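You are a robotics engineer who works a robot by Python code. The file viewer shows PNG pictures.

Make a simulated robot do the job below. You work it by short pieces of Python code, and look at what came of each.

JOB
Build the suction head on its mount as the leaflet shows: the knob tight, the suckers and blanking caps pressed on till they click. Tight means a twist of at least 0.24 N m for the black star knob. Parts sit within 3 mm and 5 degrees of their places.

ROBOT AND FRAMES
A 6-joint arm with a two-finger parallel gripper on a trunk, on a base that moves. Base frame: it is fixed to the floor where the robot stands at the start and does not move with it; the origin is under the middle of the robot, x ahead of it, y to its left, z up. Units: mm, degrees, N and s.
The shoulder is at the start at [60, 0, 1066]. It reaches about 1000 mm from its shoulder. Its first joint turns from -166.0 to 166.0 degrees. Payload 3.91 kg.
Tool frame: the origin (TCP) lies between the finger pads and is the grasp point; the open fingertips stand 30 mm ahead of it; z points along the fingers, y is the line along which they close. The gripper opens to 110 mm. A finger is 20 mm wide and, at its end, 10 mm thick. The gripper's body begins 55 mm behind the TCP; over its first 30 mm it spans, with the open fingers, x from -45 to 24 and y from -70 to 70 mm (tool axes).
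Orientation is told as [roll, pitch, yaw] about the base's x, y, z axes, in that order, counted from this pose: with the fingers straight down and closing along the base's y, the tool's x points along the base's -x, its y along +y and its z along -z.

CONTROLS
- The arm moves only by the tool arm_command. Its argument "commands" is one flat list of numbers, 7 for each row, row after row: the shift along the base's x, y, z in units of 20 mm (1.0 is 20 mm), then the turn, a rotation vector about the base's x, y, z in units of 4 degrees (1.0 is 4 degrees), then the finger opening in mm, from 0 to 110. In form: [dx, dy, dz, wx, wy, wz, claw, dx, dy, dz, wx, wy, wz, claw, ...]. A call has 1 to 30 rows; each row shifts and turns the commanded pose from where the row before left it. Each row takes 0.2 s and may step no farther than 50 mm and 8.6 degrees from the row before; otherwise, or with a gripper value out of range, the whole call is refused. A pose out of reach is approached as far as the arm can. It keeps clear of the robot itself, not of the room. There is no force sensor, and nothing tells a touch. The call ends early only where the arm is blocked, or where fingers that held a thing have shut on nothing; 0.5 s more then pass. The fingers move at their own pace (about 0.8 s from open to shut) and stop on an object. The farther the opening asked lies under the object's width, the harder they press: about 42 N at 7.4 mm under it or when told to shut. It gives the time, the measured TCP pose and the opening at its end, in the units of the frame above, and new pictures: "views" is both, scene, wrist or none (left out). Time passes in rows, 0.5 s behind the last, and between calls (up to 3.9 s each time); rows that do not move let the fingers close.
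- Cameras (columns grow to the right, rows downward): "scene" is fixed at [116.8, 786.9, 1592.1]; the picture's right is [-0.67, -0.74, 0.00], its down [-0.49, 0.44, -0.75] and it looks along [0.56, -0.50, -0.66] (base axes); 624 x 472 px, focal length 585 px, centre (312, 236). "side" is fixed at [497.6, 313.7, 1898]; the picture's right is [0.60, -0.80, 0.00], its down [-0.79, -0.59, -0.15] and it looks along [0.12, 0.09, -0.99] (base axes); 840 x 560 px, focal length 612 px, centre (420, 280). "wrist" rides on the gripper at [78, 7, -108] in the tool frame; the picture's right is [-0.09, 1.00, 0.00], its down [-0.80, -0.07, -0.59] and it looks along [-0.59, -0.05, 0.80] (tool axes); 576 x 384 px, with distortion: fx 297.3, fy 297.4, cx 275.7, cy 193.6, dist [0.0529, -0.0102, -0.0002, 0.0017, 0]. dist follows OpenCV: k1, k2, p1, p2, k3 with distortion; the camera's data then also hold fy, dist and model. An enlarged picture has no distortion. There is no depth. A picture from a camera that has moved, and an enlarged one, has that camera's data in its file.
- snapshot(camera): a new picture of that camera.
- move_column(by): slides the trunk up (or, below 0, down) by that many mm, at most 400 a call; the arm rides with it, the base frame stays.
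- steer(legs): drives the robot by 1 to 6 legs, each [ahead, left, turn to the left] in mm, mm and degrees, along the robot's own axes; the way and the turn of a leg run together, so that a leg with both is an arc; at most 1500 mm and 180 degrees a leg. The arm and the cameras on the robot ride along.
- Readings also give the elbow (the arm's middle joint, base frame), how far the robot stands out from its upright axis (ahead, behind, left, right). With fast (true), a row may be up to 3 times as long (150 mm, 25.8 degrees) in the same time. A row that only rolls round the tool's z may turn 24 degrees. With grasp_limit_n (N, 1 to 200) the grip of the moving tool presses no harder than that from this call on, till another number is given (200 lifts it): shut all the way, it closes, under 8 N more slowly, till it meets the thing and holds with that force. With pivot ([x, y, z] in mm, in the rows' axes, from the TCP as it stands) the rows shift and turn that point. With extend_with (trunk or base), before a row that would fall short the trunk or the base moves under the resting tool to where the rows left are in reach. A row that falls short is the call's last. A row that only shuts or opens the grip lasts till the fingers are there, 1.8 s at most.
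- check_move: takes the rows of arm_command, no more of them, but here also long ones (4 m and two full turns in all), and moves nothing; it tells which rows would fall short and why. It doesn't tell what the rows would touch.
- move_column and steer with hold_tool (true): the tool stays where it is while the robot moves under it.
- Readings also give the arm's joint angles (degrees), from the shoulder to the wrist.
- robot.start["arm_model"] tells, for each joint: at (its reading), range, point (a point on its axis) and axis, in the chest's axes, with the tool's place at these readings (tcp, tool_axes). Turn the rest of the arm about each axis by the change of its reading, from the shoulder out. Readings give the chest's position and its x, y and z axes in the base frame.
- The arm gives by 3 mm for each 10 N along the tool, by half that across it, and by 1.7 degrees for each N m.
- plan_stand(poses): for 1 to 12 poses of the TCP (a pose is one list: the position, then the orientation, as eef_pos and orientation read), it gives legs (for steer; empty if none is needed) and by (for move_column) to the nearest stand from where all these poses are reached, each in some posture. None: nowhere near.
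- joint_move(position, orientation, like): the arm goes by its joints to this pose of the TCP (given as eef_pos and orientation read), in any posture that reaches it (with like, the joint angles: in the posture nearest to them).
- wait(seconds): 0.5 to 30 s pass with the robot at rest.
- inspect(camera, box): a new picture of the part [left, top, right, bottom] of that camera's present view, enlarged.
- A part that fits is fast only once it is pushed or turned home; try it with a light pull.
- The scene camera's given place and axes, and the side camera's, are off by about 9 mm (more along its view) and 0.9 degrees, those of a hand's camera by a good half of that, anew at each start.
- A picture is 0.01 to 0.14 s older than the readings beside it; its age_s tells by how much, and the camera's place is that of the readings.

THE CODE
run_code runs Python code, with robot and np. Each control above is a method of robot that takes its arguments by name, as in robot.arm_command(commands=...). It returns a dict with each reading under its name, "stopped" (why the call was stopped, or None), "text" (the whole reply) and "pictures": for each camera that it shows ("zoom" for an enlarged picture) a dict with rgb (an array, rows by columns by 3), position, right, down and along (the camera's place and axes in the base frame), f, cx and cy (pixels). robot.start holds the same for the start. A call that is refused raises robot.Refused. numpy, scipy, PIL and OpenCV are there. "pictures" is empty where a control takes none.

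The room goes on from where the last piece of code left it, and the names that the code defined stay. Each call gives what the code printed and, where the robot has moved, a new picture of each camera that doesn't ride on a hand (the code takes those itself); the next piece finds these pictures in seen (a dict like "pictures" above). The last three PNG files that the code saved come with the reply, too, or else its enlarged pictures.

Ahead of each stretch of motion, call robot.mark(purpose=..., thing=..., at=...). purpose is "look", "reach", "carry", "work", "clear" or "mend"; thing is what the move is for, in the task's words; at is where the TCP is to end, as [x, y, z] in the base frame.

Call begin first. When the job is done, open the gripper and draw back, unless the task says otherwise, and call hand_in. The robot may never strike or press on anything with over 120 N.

Request:
begin()

```text
The code runs in /workdir/runs/start0.
time_s: 0.0
eef_pos: [439.5, 21.6, 1212.5]
orientation: [0.0, 0.0, 0.0]
width: 110.2
joint angles: [-13.1, 9.0, 0.0, 85.9, 0.0, 85.1, 13.1]
elbow: [77.8, 4.2, 1500.0]
trunk travel left (down, up): [-481.0, 59.0]
robot x, y, heading: [0.3, -2.9, -0.3]
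stands out: [483.0, 280.0, 280.0, 280.0]
chest position: [0.7, 0.1, 1066.9]
chest axes: [[1.0, 0.0, -0.0004], [0.0, 1.0, -0.0001], [0.0004, 0.0001, 1.0]]
at 0 s; pictures: scene, side
```

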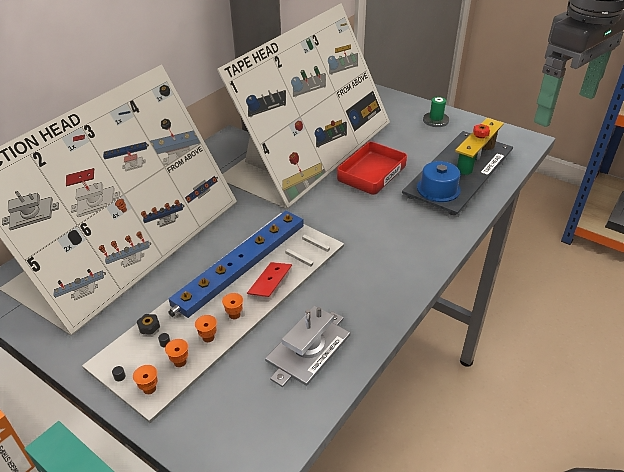

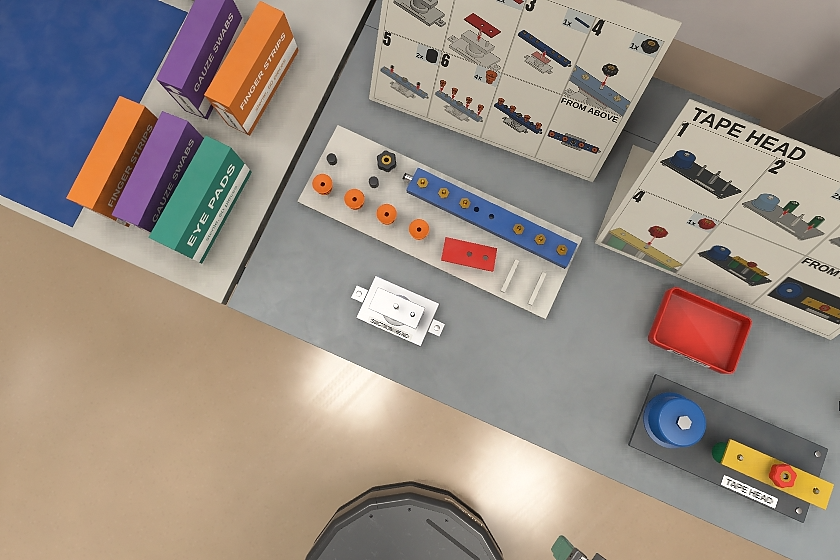

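```python
from PIL import Image
import json
def save(p,name):
    Image.fromarray(np.asarray(p['rgb']).astype(np.uint8)).save(name)
print({k:v for k,v in robot.start.items() if k not in ('pictures',)})
r=robot.inspect(camera='scene',box=[0,60,240,340]); save(r['pictures']['zoom'],'a.png'); print(r['text'], r['pictures']['zoom']['rgb'].shape)
r=robot.inspect(camera='side',box=[360,0,690,190]); save(r['pictures']['zoom'],'b.png')
r=robot.inspect(camera='side',box=[290,110,600,360]); save(r['pictures']['zoom'],'c.png')
```

```text
{'stopped': None, 'text': 'time_s: 0.0\neef_pos: [439.5, 21.6, 1212.5]\norientation: [0.0, 0.0, 0.0]\nwidth: 110.2\njoint angles: [-13.1, 9.0, 0.0, 85.9, 0.0, 85.1, 13.1]\nelbow: [77.8, 4.2, 1500.0]\ntrunk travel left (down, up): [-481.0, 59.0]\nrobot x, y, heading: [0.3, -2.9, -0.3]\nstands out: [483.0, 280.0, 280.0, 280.0]\nchest position: [0.7, 0.1, 1066.9]\nchest axes: [[1.0, 0.0, -0.0004], [0.0, 1.0, -0.0001], [0.0004, 0.0001, 1.0]]', 'time_s': 0.0, 'eef_pos': [439.5, 21.6, 1212.5], 'orientation': [0.0, 0.0, 0.0], 'width': 110.2, 'joint angles': [-13.1, 9.0, 0.0, 85.9, 0.0, 85.1, 13.1], 'elbow': [77.8, 4.2, 1500.0], 'trunk travel left (down, up)': [-481.0, 59.0], 'robot x, y, heading': [0.3, -2.9, -0.3], 'stands out': [483.0, 280.0, 280.0, 280.0], 'chest position': [0.7, 0.1, 1066.9], 'chest axes': [[1.0, 0.0, -0.0004], [0.0, 1.0, -0.0001], [0.0004, 0.0001, 1.0]], 'arm_model': {'at': [-13.08, 9.01, 0.0, 85.91, 0.0, 85.09, 13.08], 'range': [[-164.0, 164.0], [-84.0, 118.0], [0.0, 0.0], [2.0, 152.0], [-164.0, 164.0], [-115.0, 115.0], [-172.0, 172.0]], 'point': [[59.7, -0.1, -179.9], [59.6, -0.1, 0.1], [79.2, 4.4, 127.6], [76.9, 3.9, 432.7], [184.6, 28.9, 373.0], [436.9, 20.7, 352.1], [436.9, 20.7, 282.1]], 'axis': [[0.0004, 0.0001, -1.0], [-0.2263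, 0.9741, 0.0], [0.0, 0.0, 0.0], [-0.2263, 0.9741, 0.0], [0.9705, 0.2255, -0.0854], [-0.2263, 0.9741, 0.0], [0.0003, 0.0001, -1.0]], 'slides': [False, False, False, False, False, False, False], 'tcp': [437.0, 20.7, 147.1], 'tool_axes': [[-1.0, 0.0, -0.0003], [0.0, 1.0, 0.0001], [0.0003, 0.0001, -1.0]]}}
1.69 times; it has an f, cx and cy of its own (472, 624, 3)
at 0 s; pictures: a.png, b.png, c.png
```

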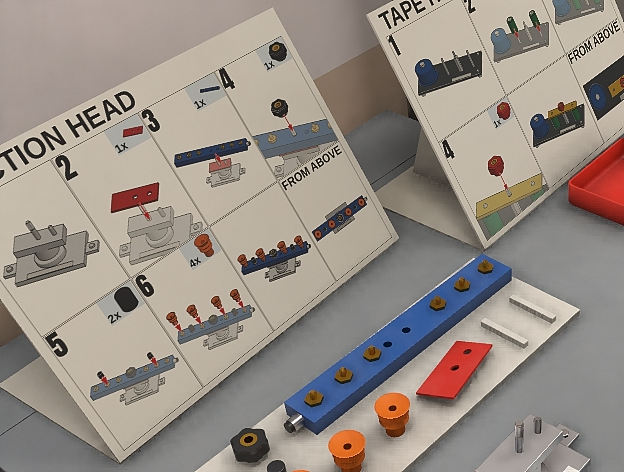

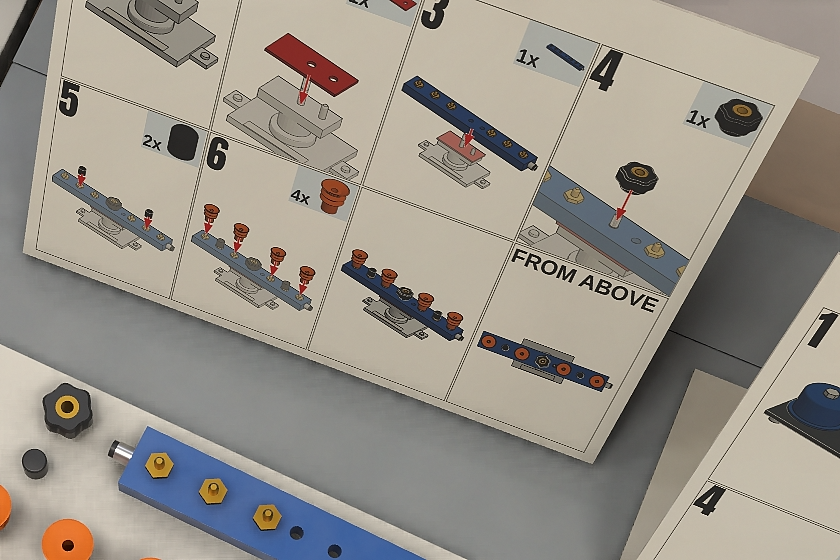

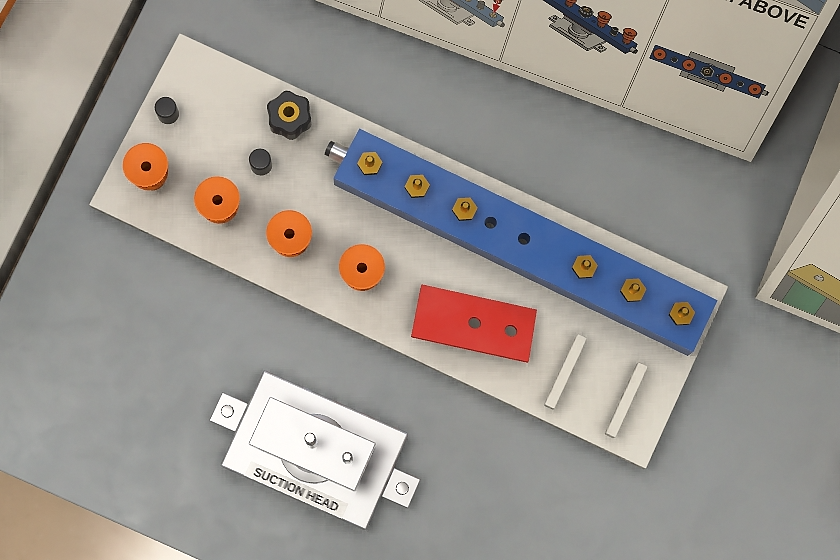

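```python
def zoom(cam,box,name):
    r=robot.inspect(camera=cam,box=box); p=r['pictures']['zoom']; save(p,name); return p
z=zoom('side',[440,0,580,93],'a.png')
z=zoom('side',[365,35,505,128],'b.png')
z=zoom('side',[485,75,625,168],'c.png')
print({k:v for k,v in z.items() if k!='rgb'})
```

```text
{'position': array([ 497.6,  313.7, 1898. ]), 'right': array([ 0.5995, -0.8004,  0.    ]), 'down': array([-0.7909, -0.5924, -0.1535]), 'along': array([ 0.1229,  0.092 , -0.9881]), 'f': 3672.6, 'cx': -390.0, 'cy': 1231.0, 'age_s': 0.095}
at 0 s; pictures: a.png, b.png, c.png
```

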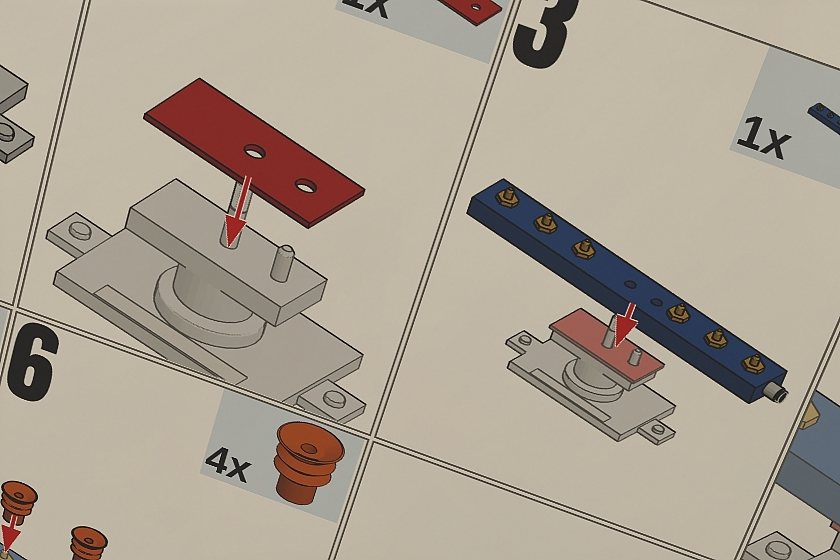

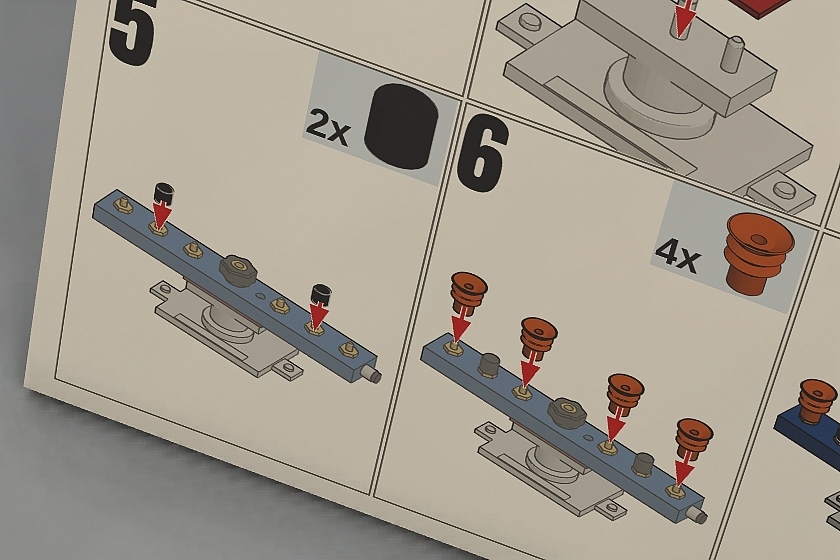

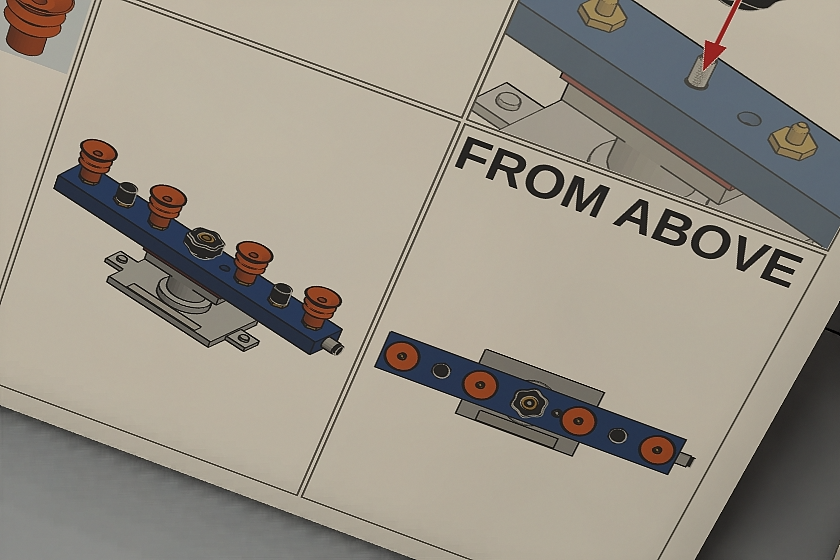

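```python
zs_mount=zoom('scene',[255,300,359,390],'a.png')
zs_gask=zoom('scene',[235,220,345,305],'b.png')
zs_small=zoom('scene',[100,290,250,400],'c.png')
```

```text
at 0 s; pictures: a.png, b.png, c.png
```

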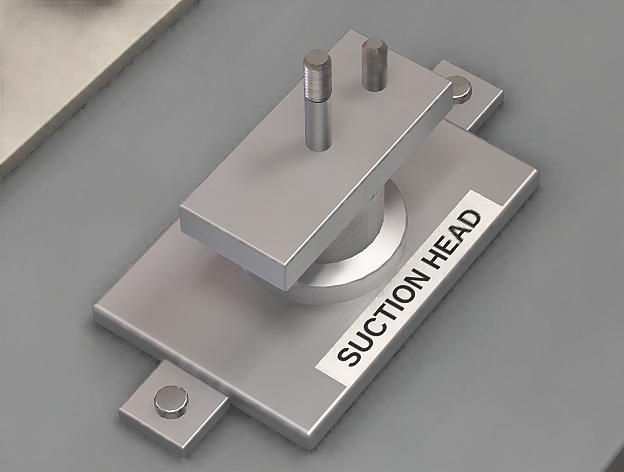

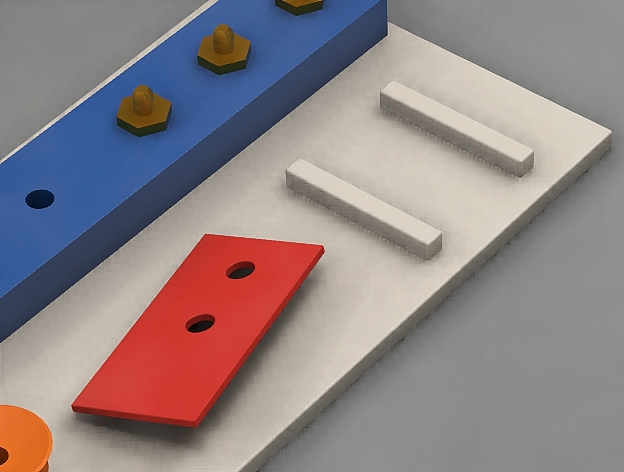

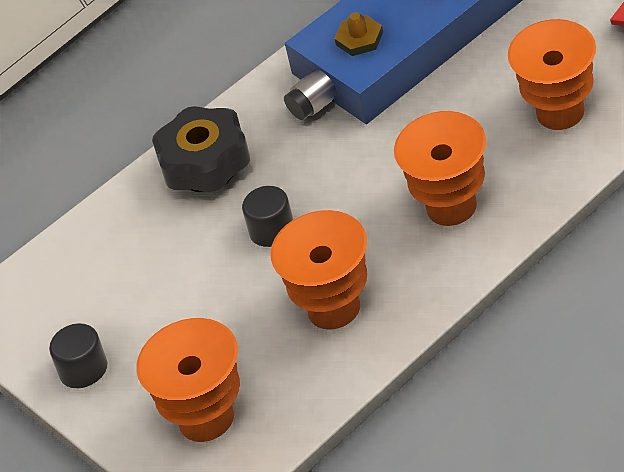

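```python
zd_mount=zoom('side',[330,265,470,358],'a.png')
zd_gask=zoom('side',[425,215,565,308],'b.png')
zd_small=zoom('side',[300,145,440,245],'c.png')
```

```text
at 0 s; pictures: a.png, b.png, c.png
```

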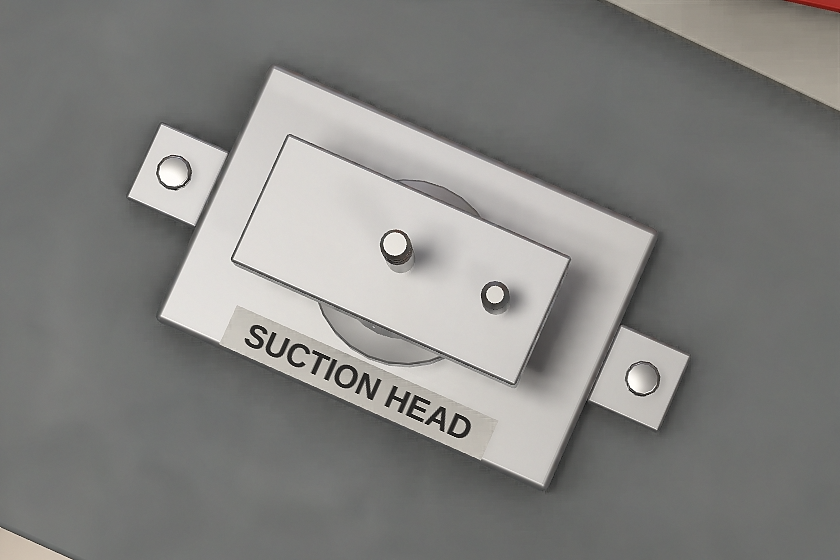

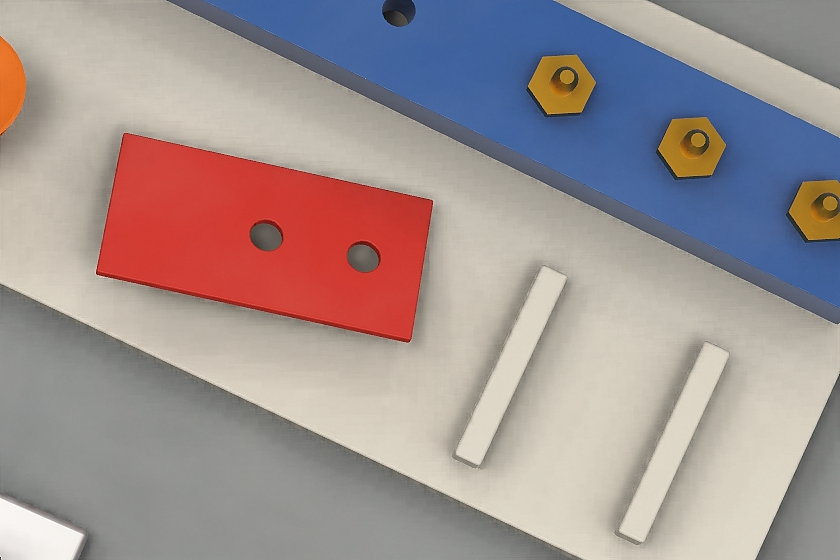

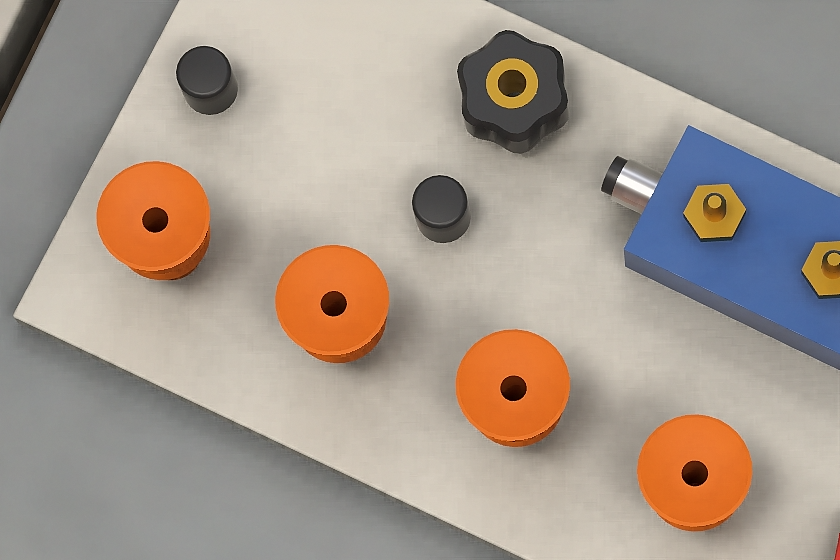

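```python
import cv2
np.set_printoptions(precision=2,suppress=True,linewidth=160)
def ray(p,uv):
    u,v=uv
    if p.get('dist') is not None:
        K=np.array([[p['f'],0,p['cx']],[0,p.get('fy',p['f']),p['cy']],[0,0,1]])
        x,y=cv2.undistortPoints(np.array([[[u,v]]],float),K,np.array(p['dist'],float)).ravel()
    else:
        x,y=(u-p['cx'])/p['f'],(v-p['cy'])/p['f']
    d=np.array(p['along'])+x*np.array(p['right'])+y*np.array(p['down'])
    return np.array(p['position'],float),d/np.linalg.norm(d)
def tri(*obs):
    A=np.zeros((3,3));b=np.zeros(3);R=[ray(p,uv) for p,uv in obs]
    for o,d in R:
        M=np.eye(3)-np.outer(d,d);A+=M;b+=M@o
    X=np.linalg.solve(A,b)
    return X,[round(float(np.linalg.norm(np.cross(X-o,d))),2) for o,d in R]
def onz(p,uv,z):
    o,d=ray(p,uv);return o+d*(z-o[2])/d[2]
def proj(p,X):
    v=np.array(X,float)-p['position'];z=v@p['along'];x=v@p['right']/z;y=v@p['down']/z
    if p.get('dist') is not None:
        K=np.array([[p['f'],0,p['cx']],[0,p.get('fy',p['f']),p['cy']],[0,0,1]])
        return cv2.projectPoints(np.array([[x,y,1.]]),np.zeros(3),np.zeros(3),K,np.array(p['dist'],float))[0].ravel()
    return np.array([p['cx']+p['f']*x,p['cy']+p['f']*y])
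pairs={
'stud_top':((zs_mount,(317,57)),(zd_mount,(396,244))),
'dowel_top':((zs_mount,(374,44)),(zd_mount,(495,294))),
'pad_a':((zs_mount,(180,206)),(zd_mount,(289,135))),
'pad_b':((zs_mount,(286,266)),(zd_mount,(232,260))),
'pad_c':((zs_mount,(454,82)),(zd_mount,(515,385))),
'pad_d':((zs_mount,(352,29)),(zd_mount,(571,257))),
'base_a':((zs_mount,(93,306)),(zd_mount,(275,66))),
'base_b':((zs_mount,(311,436)),(zd_mount,(160,318))),
'base_c':((zs_mount,(540,171)),(zd_mount,(545,489))),
'bolt1':((zs_mount,(171,399)),(zd_mount,(174,172))),
'g_a':((zs_gask,(72,406)),(zd_gask,(124,133))),
'g_b':((zs_gask,(196,420)),(zd_gask,(96,273))),
'g_c':((zs_gask,(324,245)),(zd_gask,(411,340))),
'g_d':((zs_gask,(205,234)),(zd_gask,(433,200))),
'g_h1':((zs_gask,(200,323)),(zd_gask,(266,235))),
'g_h2':((zs_gask,(240.5,270)),(zd_gask,(363.5,256.5))),
'rib1a':((zs_gask,(286,170)),(zd_gask,(543,265))),
'rib1b':((zs_gask,(442,234)),(zd_gask,(479,463))),
'rib2b':((zs_gask,(534,151)),(zd_gask,(642,540))),
'bar_h1':((zs_gask,(39.5,199)),(zd_gask,(398.5,11))),
'nip4':((zs_gask,(142,90)),(zd_gask,(566,76))),
'nip5':((zs_gask,(223,29)),(zd_gask,(697,139))),
'nip1':((zs_small,(356,16)),(zd_small,(714,201))),
'bar_c1':((zs_small,(286,45)),(zd_small,(689,125))),
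'bar_c2':((zs_small,(362,93)),(zd_small,(625,250))),
'bar_c2b':((zs_small,(367,124)),(zd_small,(625,266))),
'knob':((zs_small,(198,135)),(zd_small,(511.5,83))),
'cap1':((zs_small,(74,342)),(zd_small,(204,71))),
'cap2':((zs_small,(266,202)),(zd_small,(439.5,201))),
's1':((zs_small,(187.5,358)),(zd_small,(153,215))),
's2':((zs_small,(319,247)),(zd_small,(332,299))),
's3':((zs_small,(440,145)),(zd_small,(513,385))),
's4':((zs_small,(552,51)),(zd_small,(695,471))),
}
T0={}
for k,v in pairs.items():
    X,e=tri(*v);T0[k]=X;print(k,X,e)
r=robot.snapshot(camera='wrist');w0=r['pictures']['wrist'];save(w0,'a.png');print({k:v for k,v in w0.items() if k!='rgb'})
```

```text
stud_top [557.21 405.09 936.23] [6.13, 6.13]
dowel_top [563.48 377.56 915.91] [6.43, 6.43]
pad_a [565.97 450.21 899.5 ] [6.31, 6.31]
pad_b [529.33 441.89 899.8 ] [6.12, 6.12]
pad_c [548.   359.47 898.32] [6.58, 6.58]
pad_d [584.8  367.78 897.87] [7.17, 7.17]
base_a [582.65 471.67 855.79] [6.38, 6.38]
base_b [505.51 454.05 855.9 ] [6.09, 6.09]
base_c [531.79 337.18 853.67] [6.82, 6.82]
bolt1 [541.   476.09 857.33] [6.14, 6.14]
g_a [707.02 413.98 863.69] [8.06, 8.06]
g_b [667.63 395.53 875.18] [7.5, 7.5]
g_c [706.56 312.58 866.95] [8.23, 8.23]
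g_d [745.66 331.21 856.3 ] [8.6, 8.6]
g_h1 [706.82 363.58 865.76] [8.11, 8.11]
g_h2 [718.83 337.56 863.3 ] [8.31, 8.31]
rib1a [747.87 294.66 860.76] [8.78, 8.78]
rib1b [690.52 276.21 859.85] [8.52, 8.52]
rib2b [700.16 226.15 859.41] [8.8, 8.8]
bar_h1 [780.66 370.9  872.85] [8.62, 8.62]
nip4 [789.97 321.   884.61] [9.08, 9.08]
nip5 [797.26 280.75 883.76] [9.35, 9.35]
nip1 [756.74 500.73 889.2 ] [8.49, 8.49]
bar_c1 [775.48 524.22 874.46] [8.68, 8.68]
bar_c2 [731.44 516.09 876.12] [8.12, 8.12]
bar_c2b [731.52 516.66 858.11] [8.1, 8.1]
knob [752.52 575.63 879.56] [8.03, 8.03]
cap1 [699.93 655.98 875.81] [7.27, 7.27]
cap2 [710.27 571.95 874.81] [7.71, 7.71]
s1 [650.99 633.84 896.1 ] [6.77, 6.77]
s2 [662.56 574.54 895.06] [7.06, 7.06]
s3 [674.15 514.94 893.69] [7.15, 7.15]
s4 [685.74 455.27 892.34] [7.4, 7.4]
{'position': array([ 360.3,   28.3, 1320.9]), 'right': array([0.09, 1.  , 0.  ]), 'down': array([ 0.8 , -0.07,  0.59]), 'along': array([ 0.59, -0.05, -0.8 ]), 'f': 297.3, 'cx': 275.7, 'cy': 193.6, 'fy': 297.4, 'dist': array([ 0.05, -0.01, -0.  ,  0.  ,  0.  ]), 'model': 'radial', 'age_s': 0.037}
at 0 s; pictures: a.png
```

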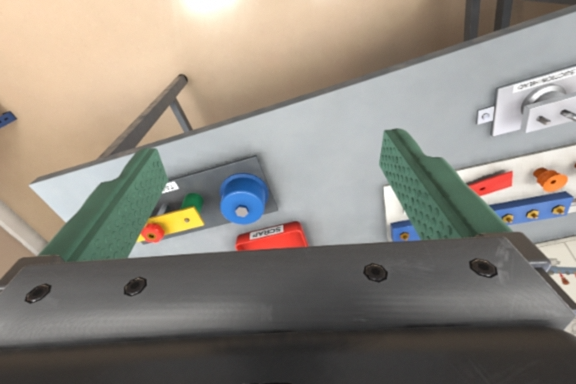

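```python
def up(p,box,s,name,gamma=1.0):
    a=np.asarray(p['rgb']).astype(float)/255
    a=(a**gamma*255).astype(np.uint8)
    im=Image.fromarray(a).crop(box); im=im.resize((int(im.width*s),int(im.height*s)),Image.BICUBIC); im.save(name)
z1=zoom('scene',[240,255,300,300],'x.png'); up(z1,(0,0,624,472),1.5,'a.png',0.6)
zw_gask=zoom('wrist',[445,155,541,219],'b.png')
z2=zoom('side',[435,230,505,277],'c.png')
print(zw_gask['f'],zw_gask['position'],zw_gask['along'])
```

```text
1814.6 [ 360.3   28.3 1320.9] [ 0.59 -0.05 -0.8 ]
at 0 s; pictures: a.png, b.png, c.png
```

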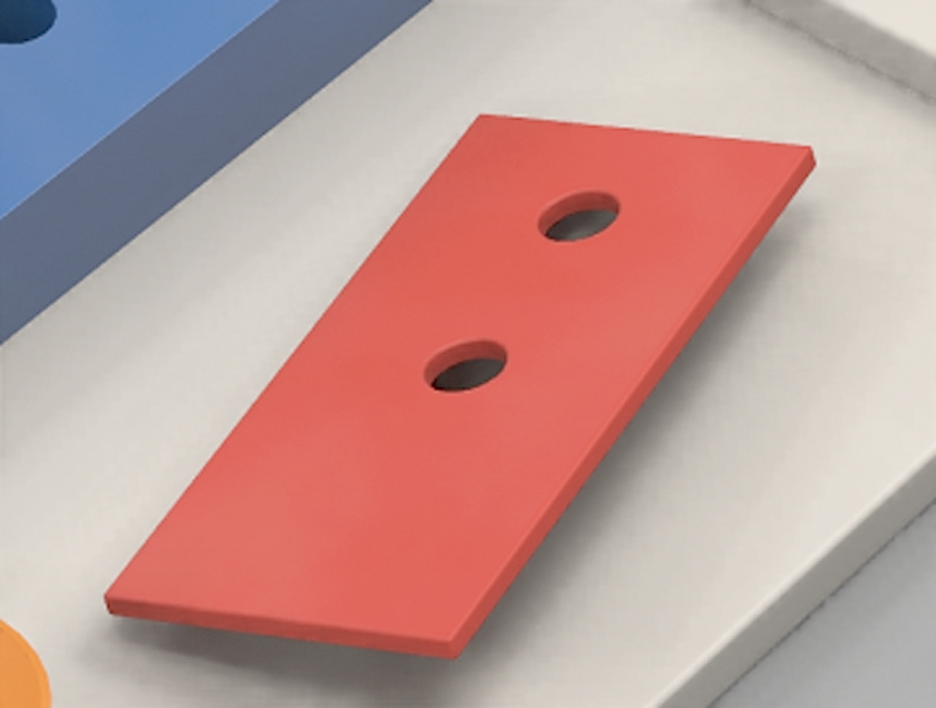

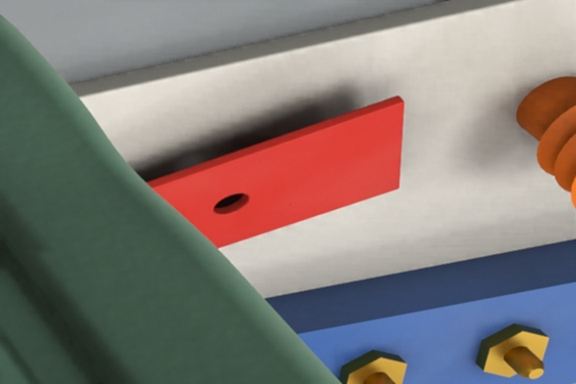

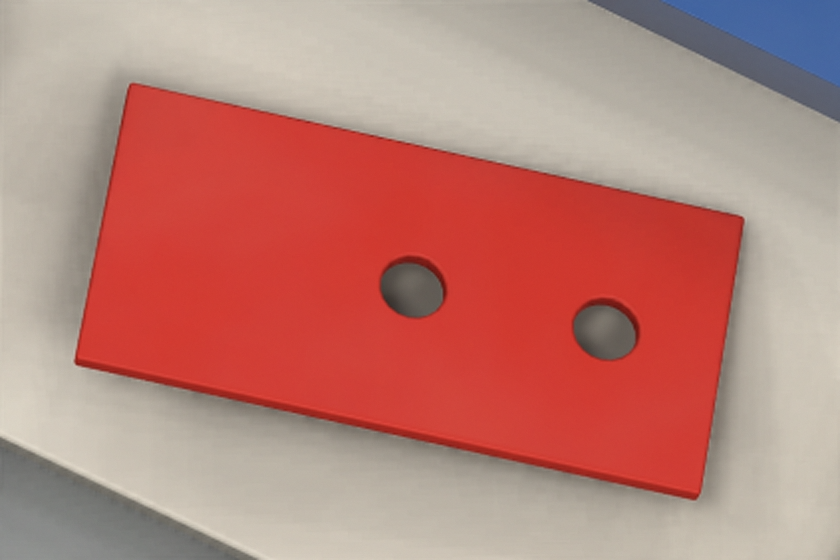

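```python
S0=robot.start['pictures']['scene'];D0=robot.start['pictures']['side']
for uv in [(225,303),(760,560),(0,203),(600,180),(370,100)]: print(uv,onz(D0,uv,848))
for uv in [(302,470),(555,140),(73,333),(235,203)]: print(uv,onz(S0,uv,848))
print('leg',onz(S0,(467,364),0))
print('leaflet top right',tri((S0,(163,65)),(D0,(682,22))))
poses=[[700,656,890,0,0,100],[700,656,1000,0,0,100],[557,405,940,0,0,100],[557,405,1050,0,0,-77],[780,371,885,0,0,-79],[585,280,960,0,0,-77],[530,535,960,0,0,-77],[752,575,890,0,0,100]]
print(robot.plan_stand(poses=poses)['text'])
```

```text
(225, 303) [394.27 656.77 848.  ]
(760, 560) [ 590.97 -304.98  848.  ]
(0, 203) [ 292.8  1089.42  848.  ]
(600, 180) [964.7 262.9 848. ]
(370, 100) [838.9  682.93 848.  ]
(302, 470) [407.55 541.98 848.  ]
(555, 140) [ 618.19 -445.62  848.  ]
(73, 333) [831.11 664.59 848.  ]
(235, 203) [931.92 264.56 848.  ]
leg [ 647.25 -383.52    0.  ]
leaflet top right (array([1091.08,  303.4 , 1112.84]), [13.85, 13.85])
legs: [[225.0, 225.0, 0.0]]
by: 0.0
at 0 s; pictures: scene, side
```

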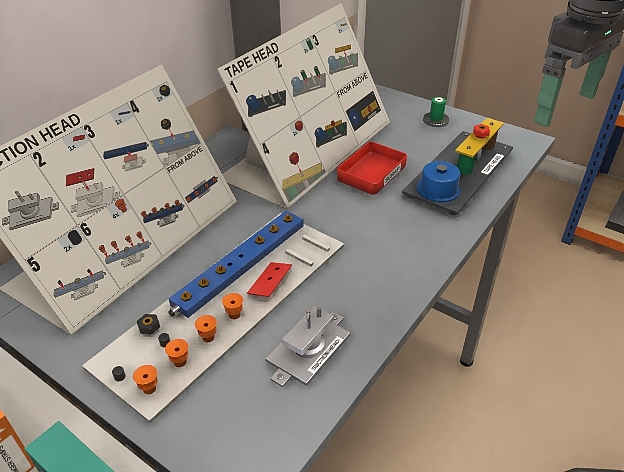

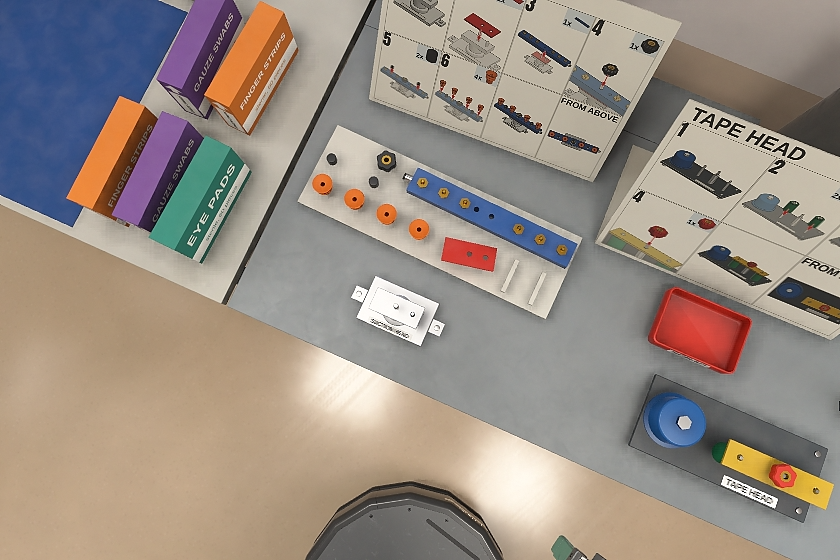

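```python
zs_f0=zoom('scene',[510,20,624,135],'a.png')
zd_f0=zoom('side',[520,480,640,560],'b.png')
zw_m0=zoom('wrist',[470,65,576,140],'c.png')
```

```text
at 0 s; pictures: a.png, b.png, c.png
```

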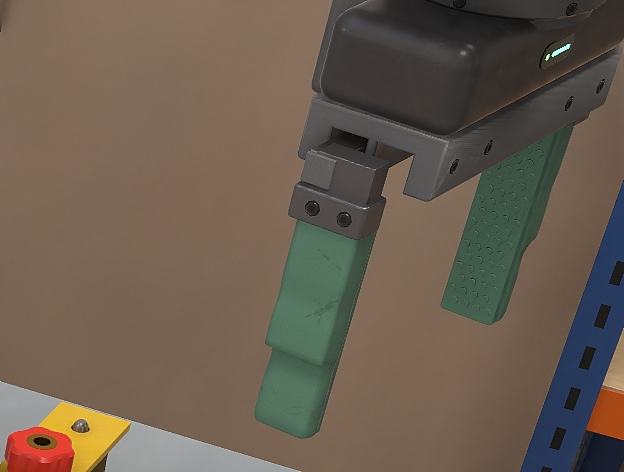

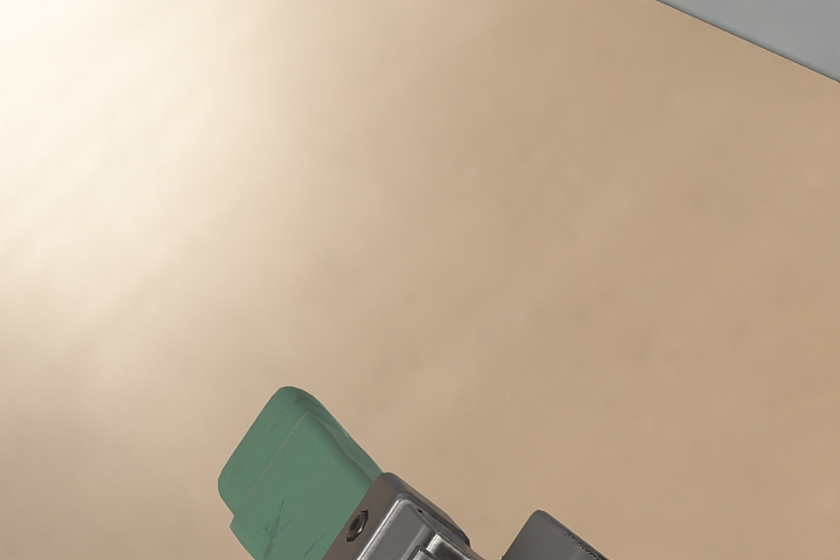

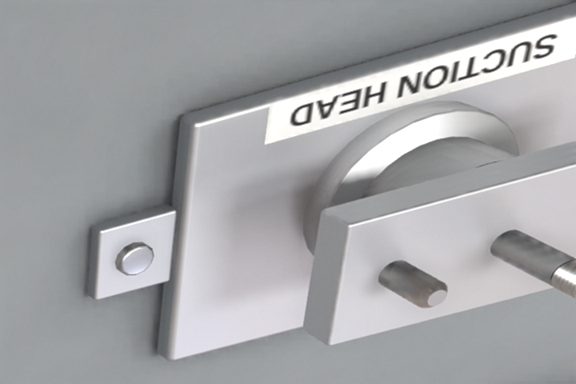

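```python
zs_t=zoom('scene',[385,110,525,220],'a.png')
zd_t=zoom('side',[620,370,840,530],'b.png')
zw_t=zoom('wrist',[135,145,290,250],'c.png')
```

```text
at 0 s; pictures: a.png, b.png, c.png
```

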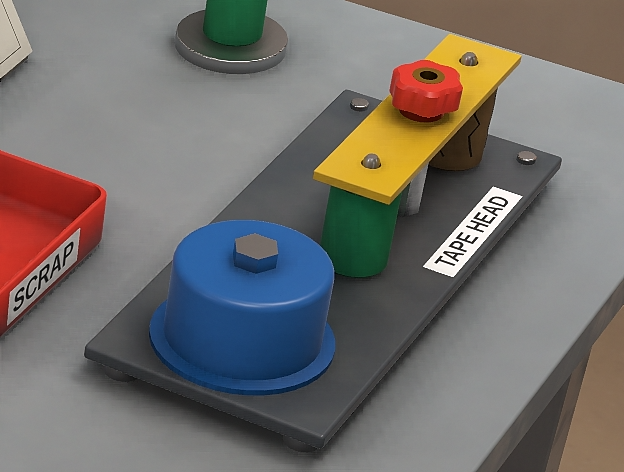

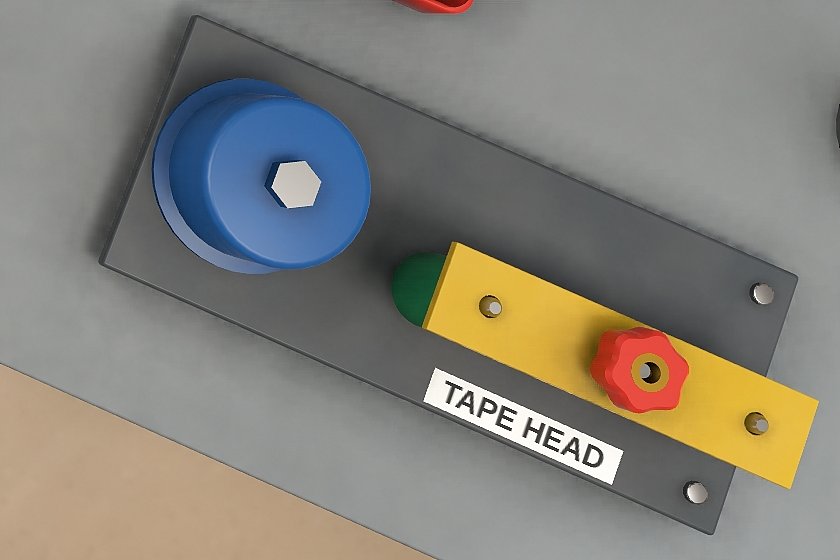

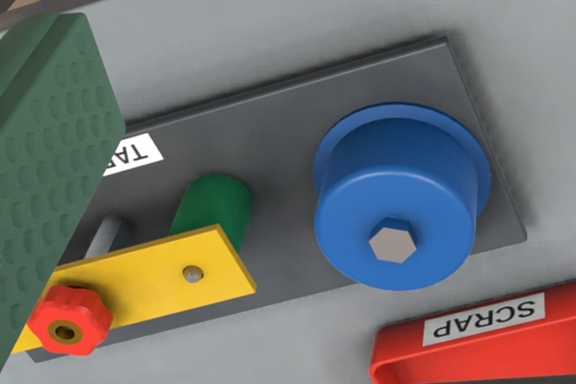

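```python
zd_bar1=zoom('side',[395,155,535,248],'a.png')
zd_bar2=zoom('side',[460,195,600,288],'b.png')
zs_bar1=zoom('scene',[160,245,264,323],'x1.png')
zs_bar2=zoom('scene',[212,200,316,278],'x2.png')
Image.fromarray(np.hstack([zs_bar1['rgb'],zs_bar2['rgb']]).astype(np.uint8)).save('c.png')
```

```text
at 0 s; pictures: x1.png, x2.png, c.png
```

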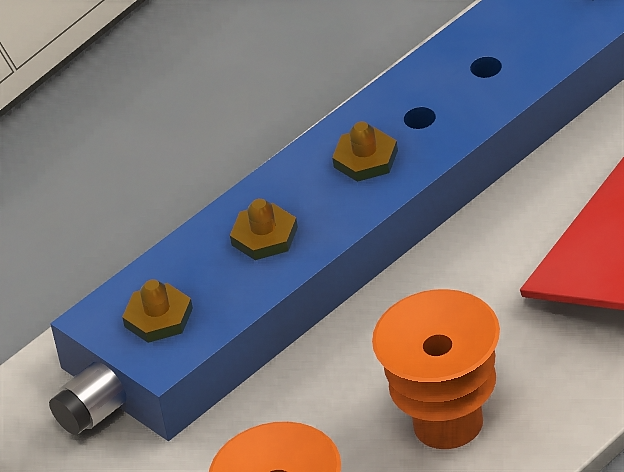

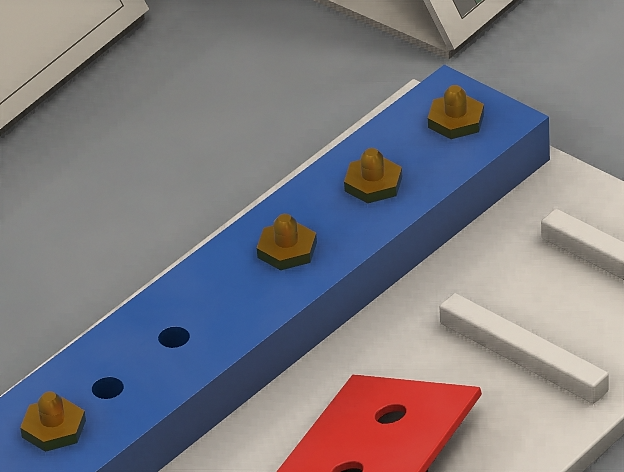

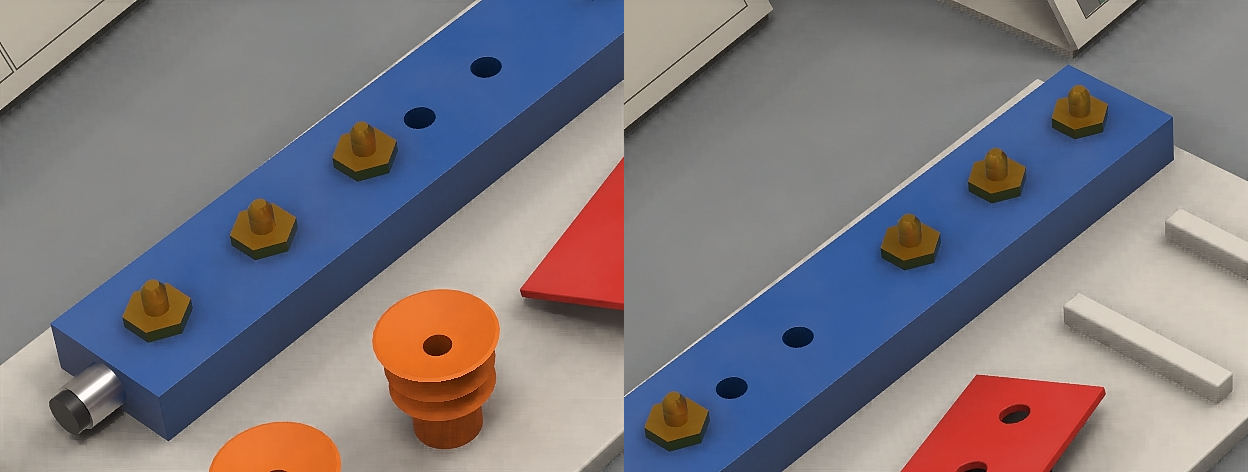

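View /workdir/runs/start0/a.png

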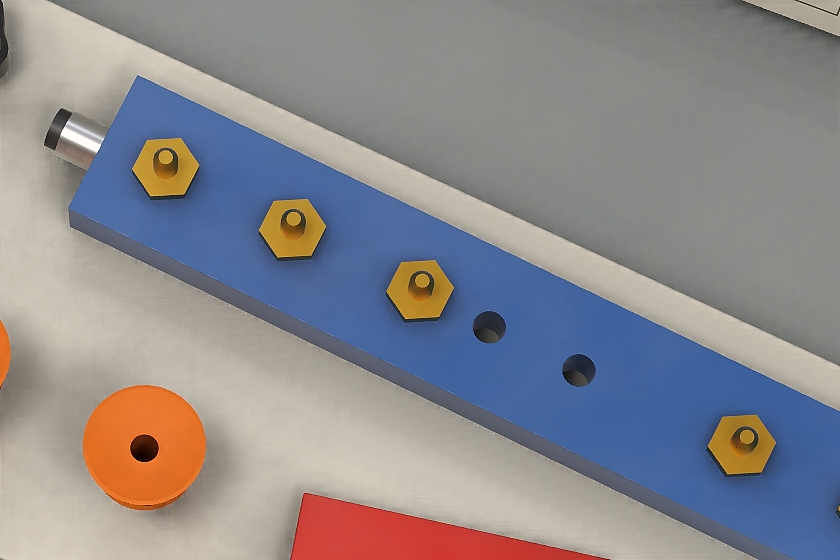

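View /workdir/runs/start0/b.png

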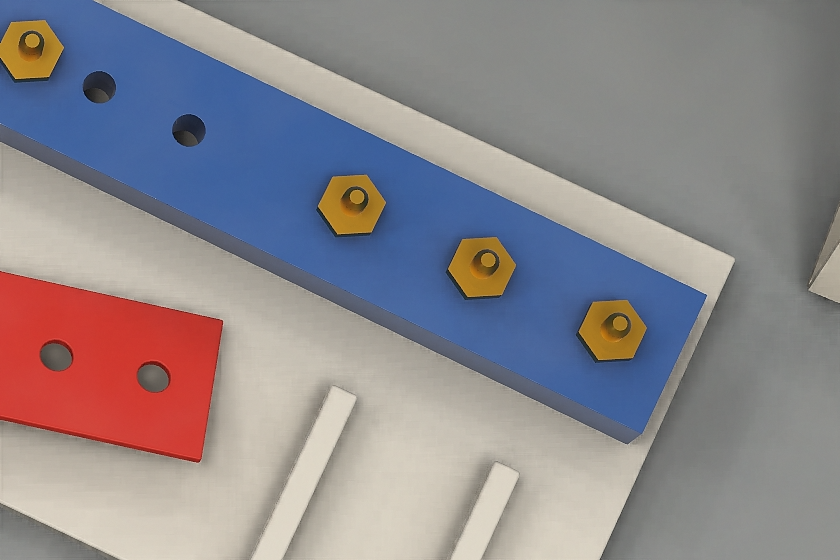

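```python
robot.mark(purpose='reach',thing='red gasket',at=[520,322,1212])
r=robot.steer(legs=[[80,300,0]]);print(r['text']);R1=r
w1=robot.snapshot(camera='wrist')['pictures']['wrist'];up(w1,(0,0,576,384),1.5,'a.png')
print({k:v for k,v in w1.items() if k!='rgb'})
```

```text
time_s: 2.4
eef_pos: [516.8, 321.6, 1211.7]
orientation: [0.0, 0.1, 0.0]
width: 110.2
joint angles: [-13.1, 9.1, 0.0, 85.9, 0.0, 85.1, 13.1]
elbow: [158.6, 305.1, 1500.3]
trunk travel left (down, up): [-481.0, 59.0]
robot x, y, heading: [77.7, 299.7, 0.1]
stands out: [483.0, 280.0, 280.0, 280.0]
chest position: [79.6, 301.1, 1065.7]
chest axes: [[1.0, 0.0, -0.0004], [0.0, 1.0, -0.0002], [0.0004, 0.0002, 1.0]]
{'position': array([ 439.8,  328.4, 1322.2]), 'right': array([ 0.09,  1.  , -0.  ]), 'down': array([ 0.8 , -0.07,  0.59]), 'along': array([ 0.59, -0.05, -0.81]), 'f': 297.3, 'cx': 275.7, 'cy': 193.6, 'fy': 297.4, 'dist': array([ 0.05, -0.01, -0.  ,  0.  ,  0.  ]), 'model': 'radial', 'age_s': 0.038}
at 2 s; pictures: scene, side, a.png
```

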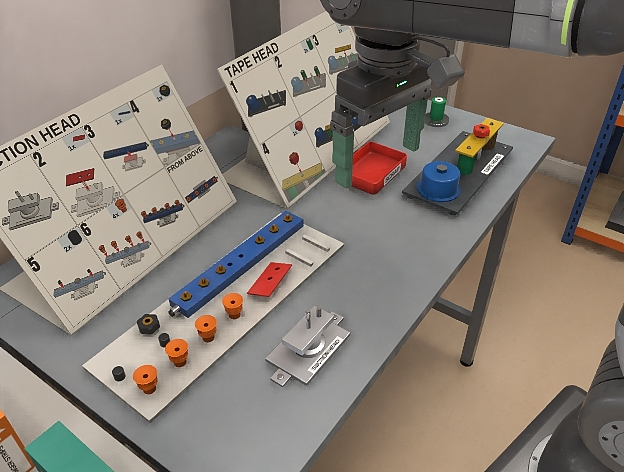

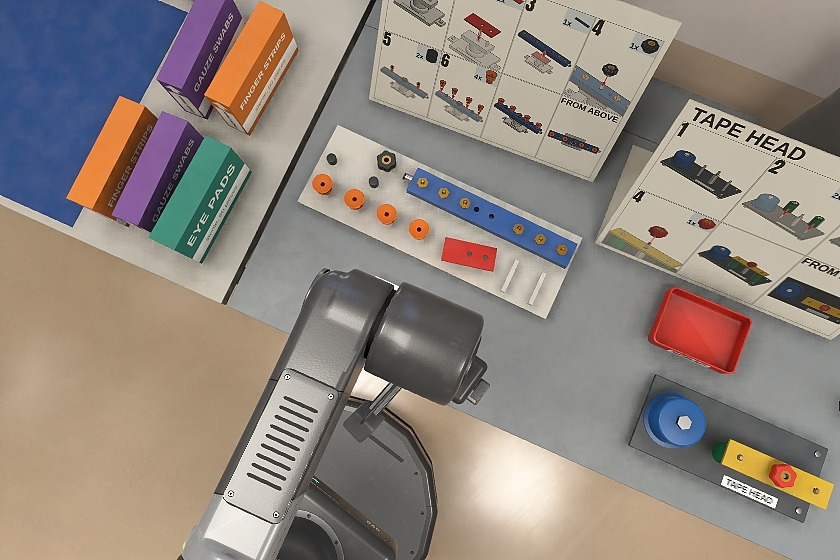

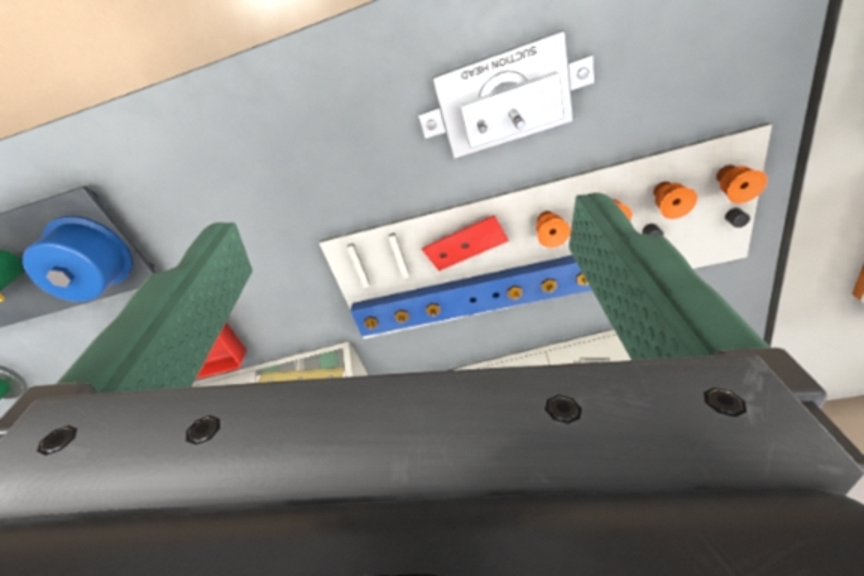

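```python
zw1_m=zoom('wrist',[270,15,405,108],'a.png')
zw1_g=zoom('wrist',[225,130,375,230],'b.png')
zw1_s=zoom('wrist',[400,80,520,170],'c.png')
for p in (zw1_m,zw1_g,zw1_s): print(p['position'],np.round(p['along'],4).tolist(),p['f'],p['cx'],p['cy'])
```

```text
[ 439.8  328.4 1322.2] [0.591, -0.0526, -0.805] 1251.8 32.1 738.9
[ 439.8  328.4 1322.2] [0.591, -0.0526, -0.805] 1145.0 195.6 244.1
[ 439.8  328.4 1322.2] [0.591, -0.0526, -0.805] 1285.6 -487.1 482.7
at 2 s; pictures: a.png, b.png, c.png
```

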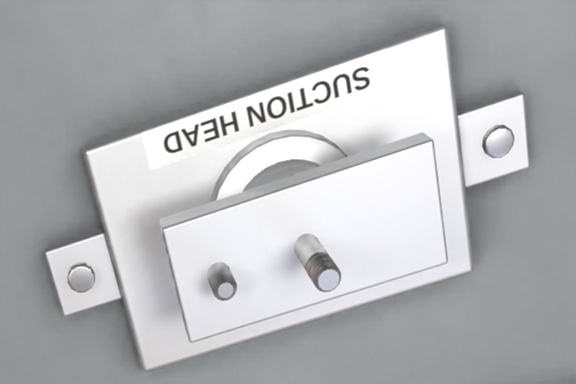

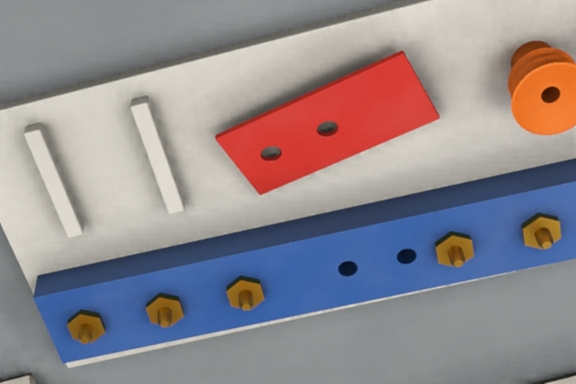

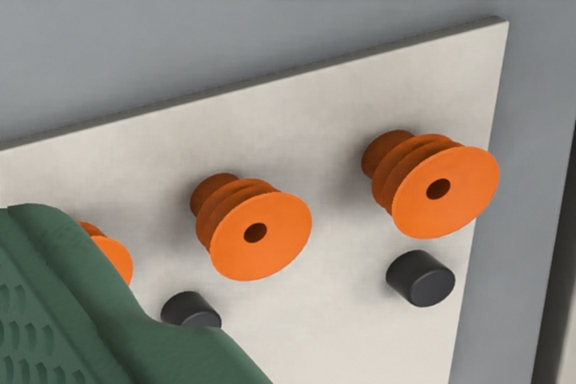

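```python
zs_f1=zoom('scene',[320,85,440,190],'a.png')
zw1_fl=zoom('wrist',[100,135,196,199],'x1.png')
zw1_fr=zoom('wrist',[345,118,441,182],'x2.png')
import os
def cat(ps,name):
    Image.fromarray(np.hstack([p['rgb'] for p in ps]).astype(np.uint8)).save(name)
os.remove('x1.png');os.remove('x2.png')
cat([zw1_fl,zw1_fr],'b.png')
zw1_t=zoom('wrist',[0,120,130,207],'c.png')
```

```text
at 2 s; pictures: a.png, b.png, c.png
```

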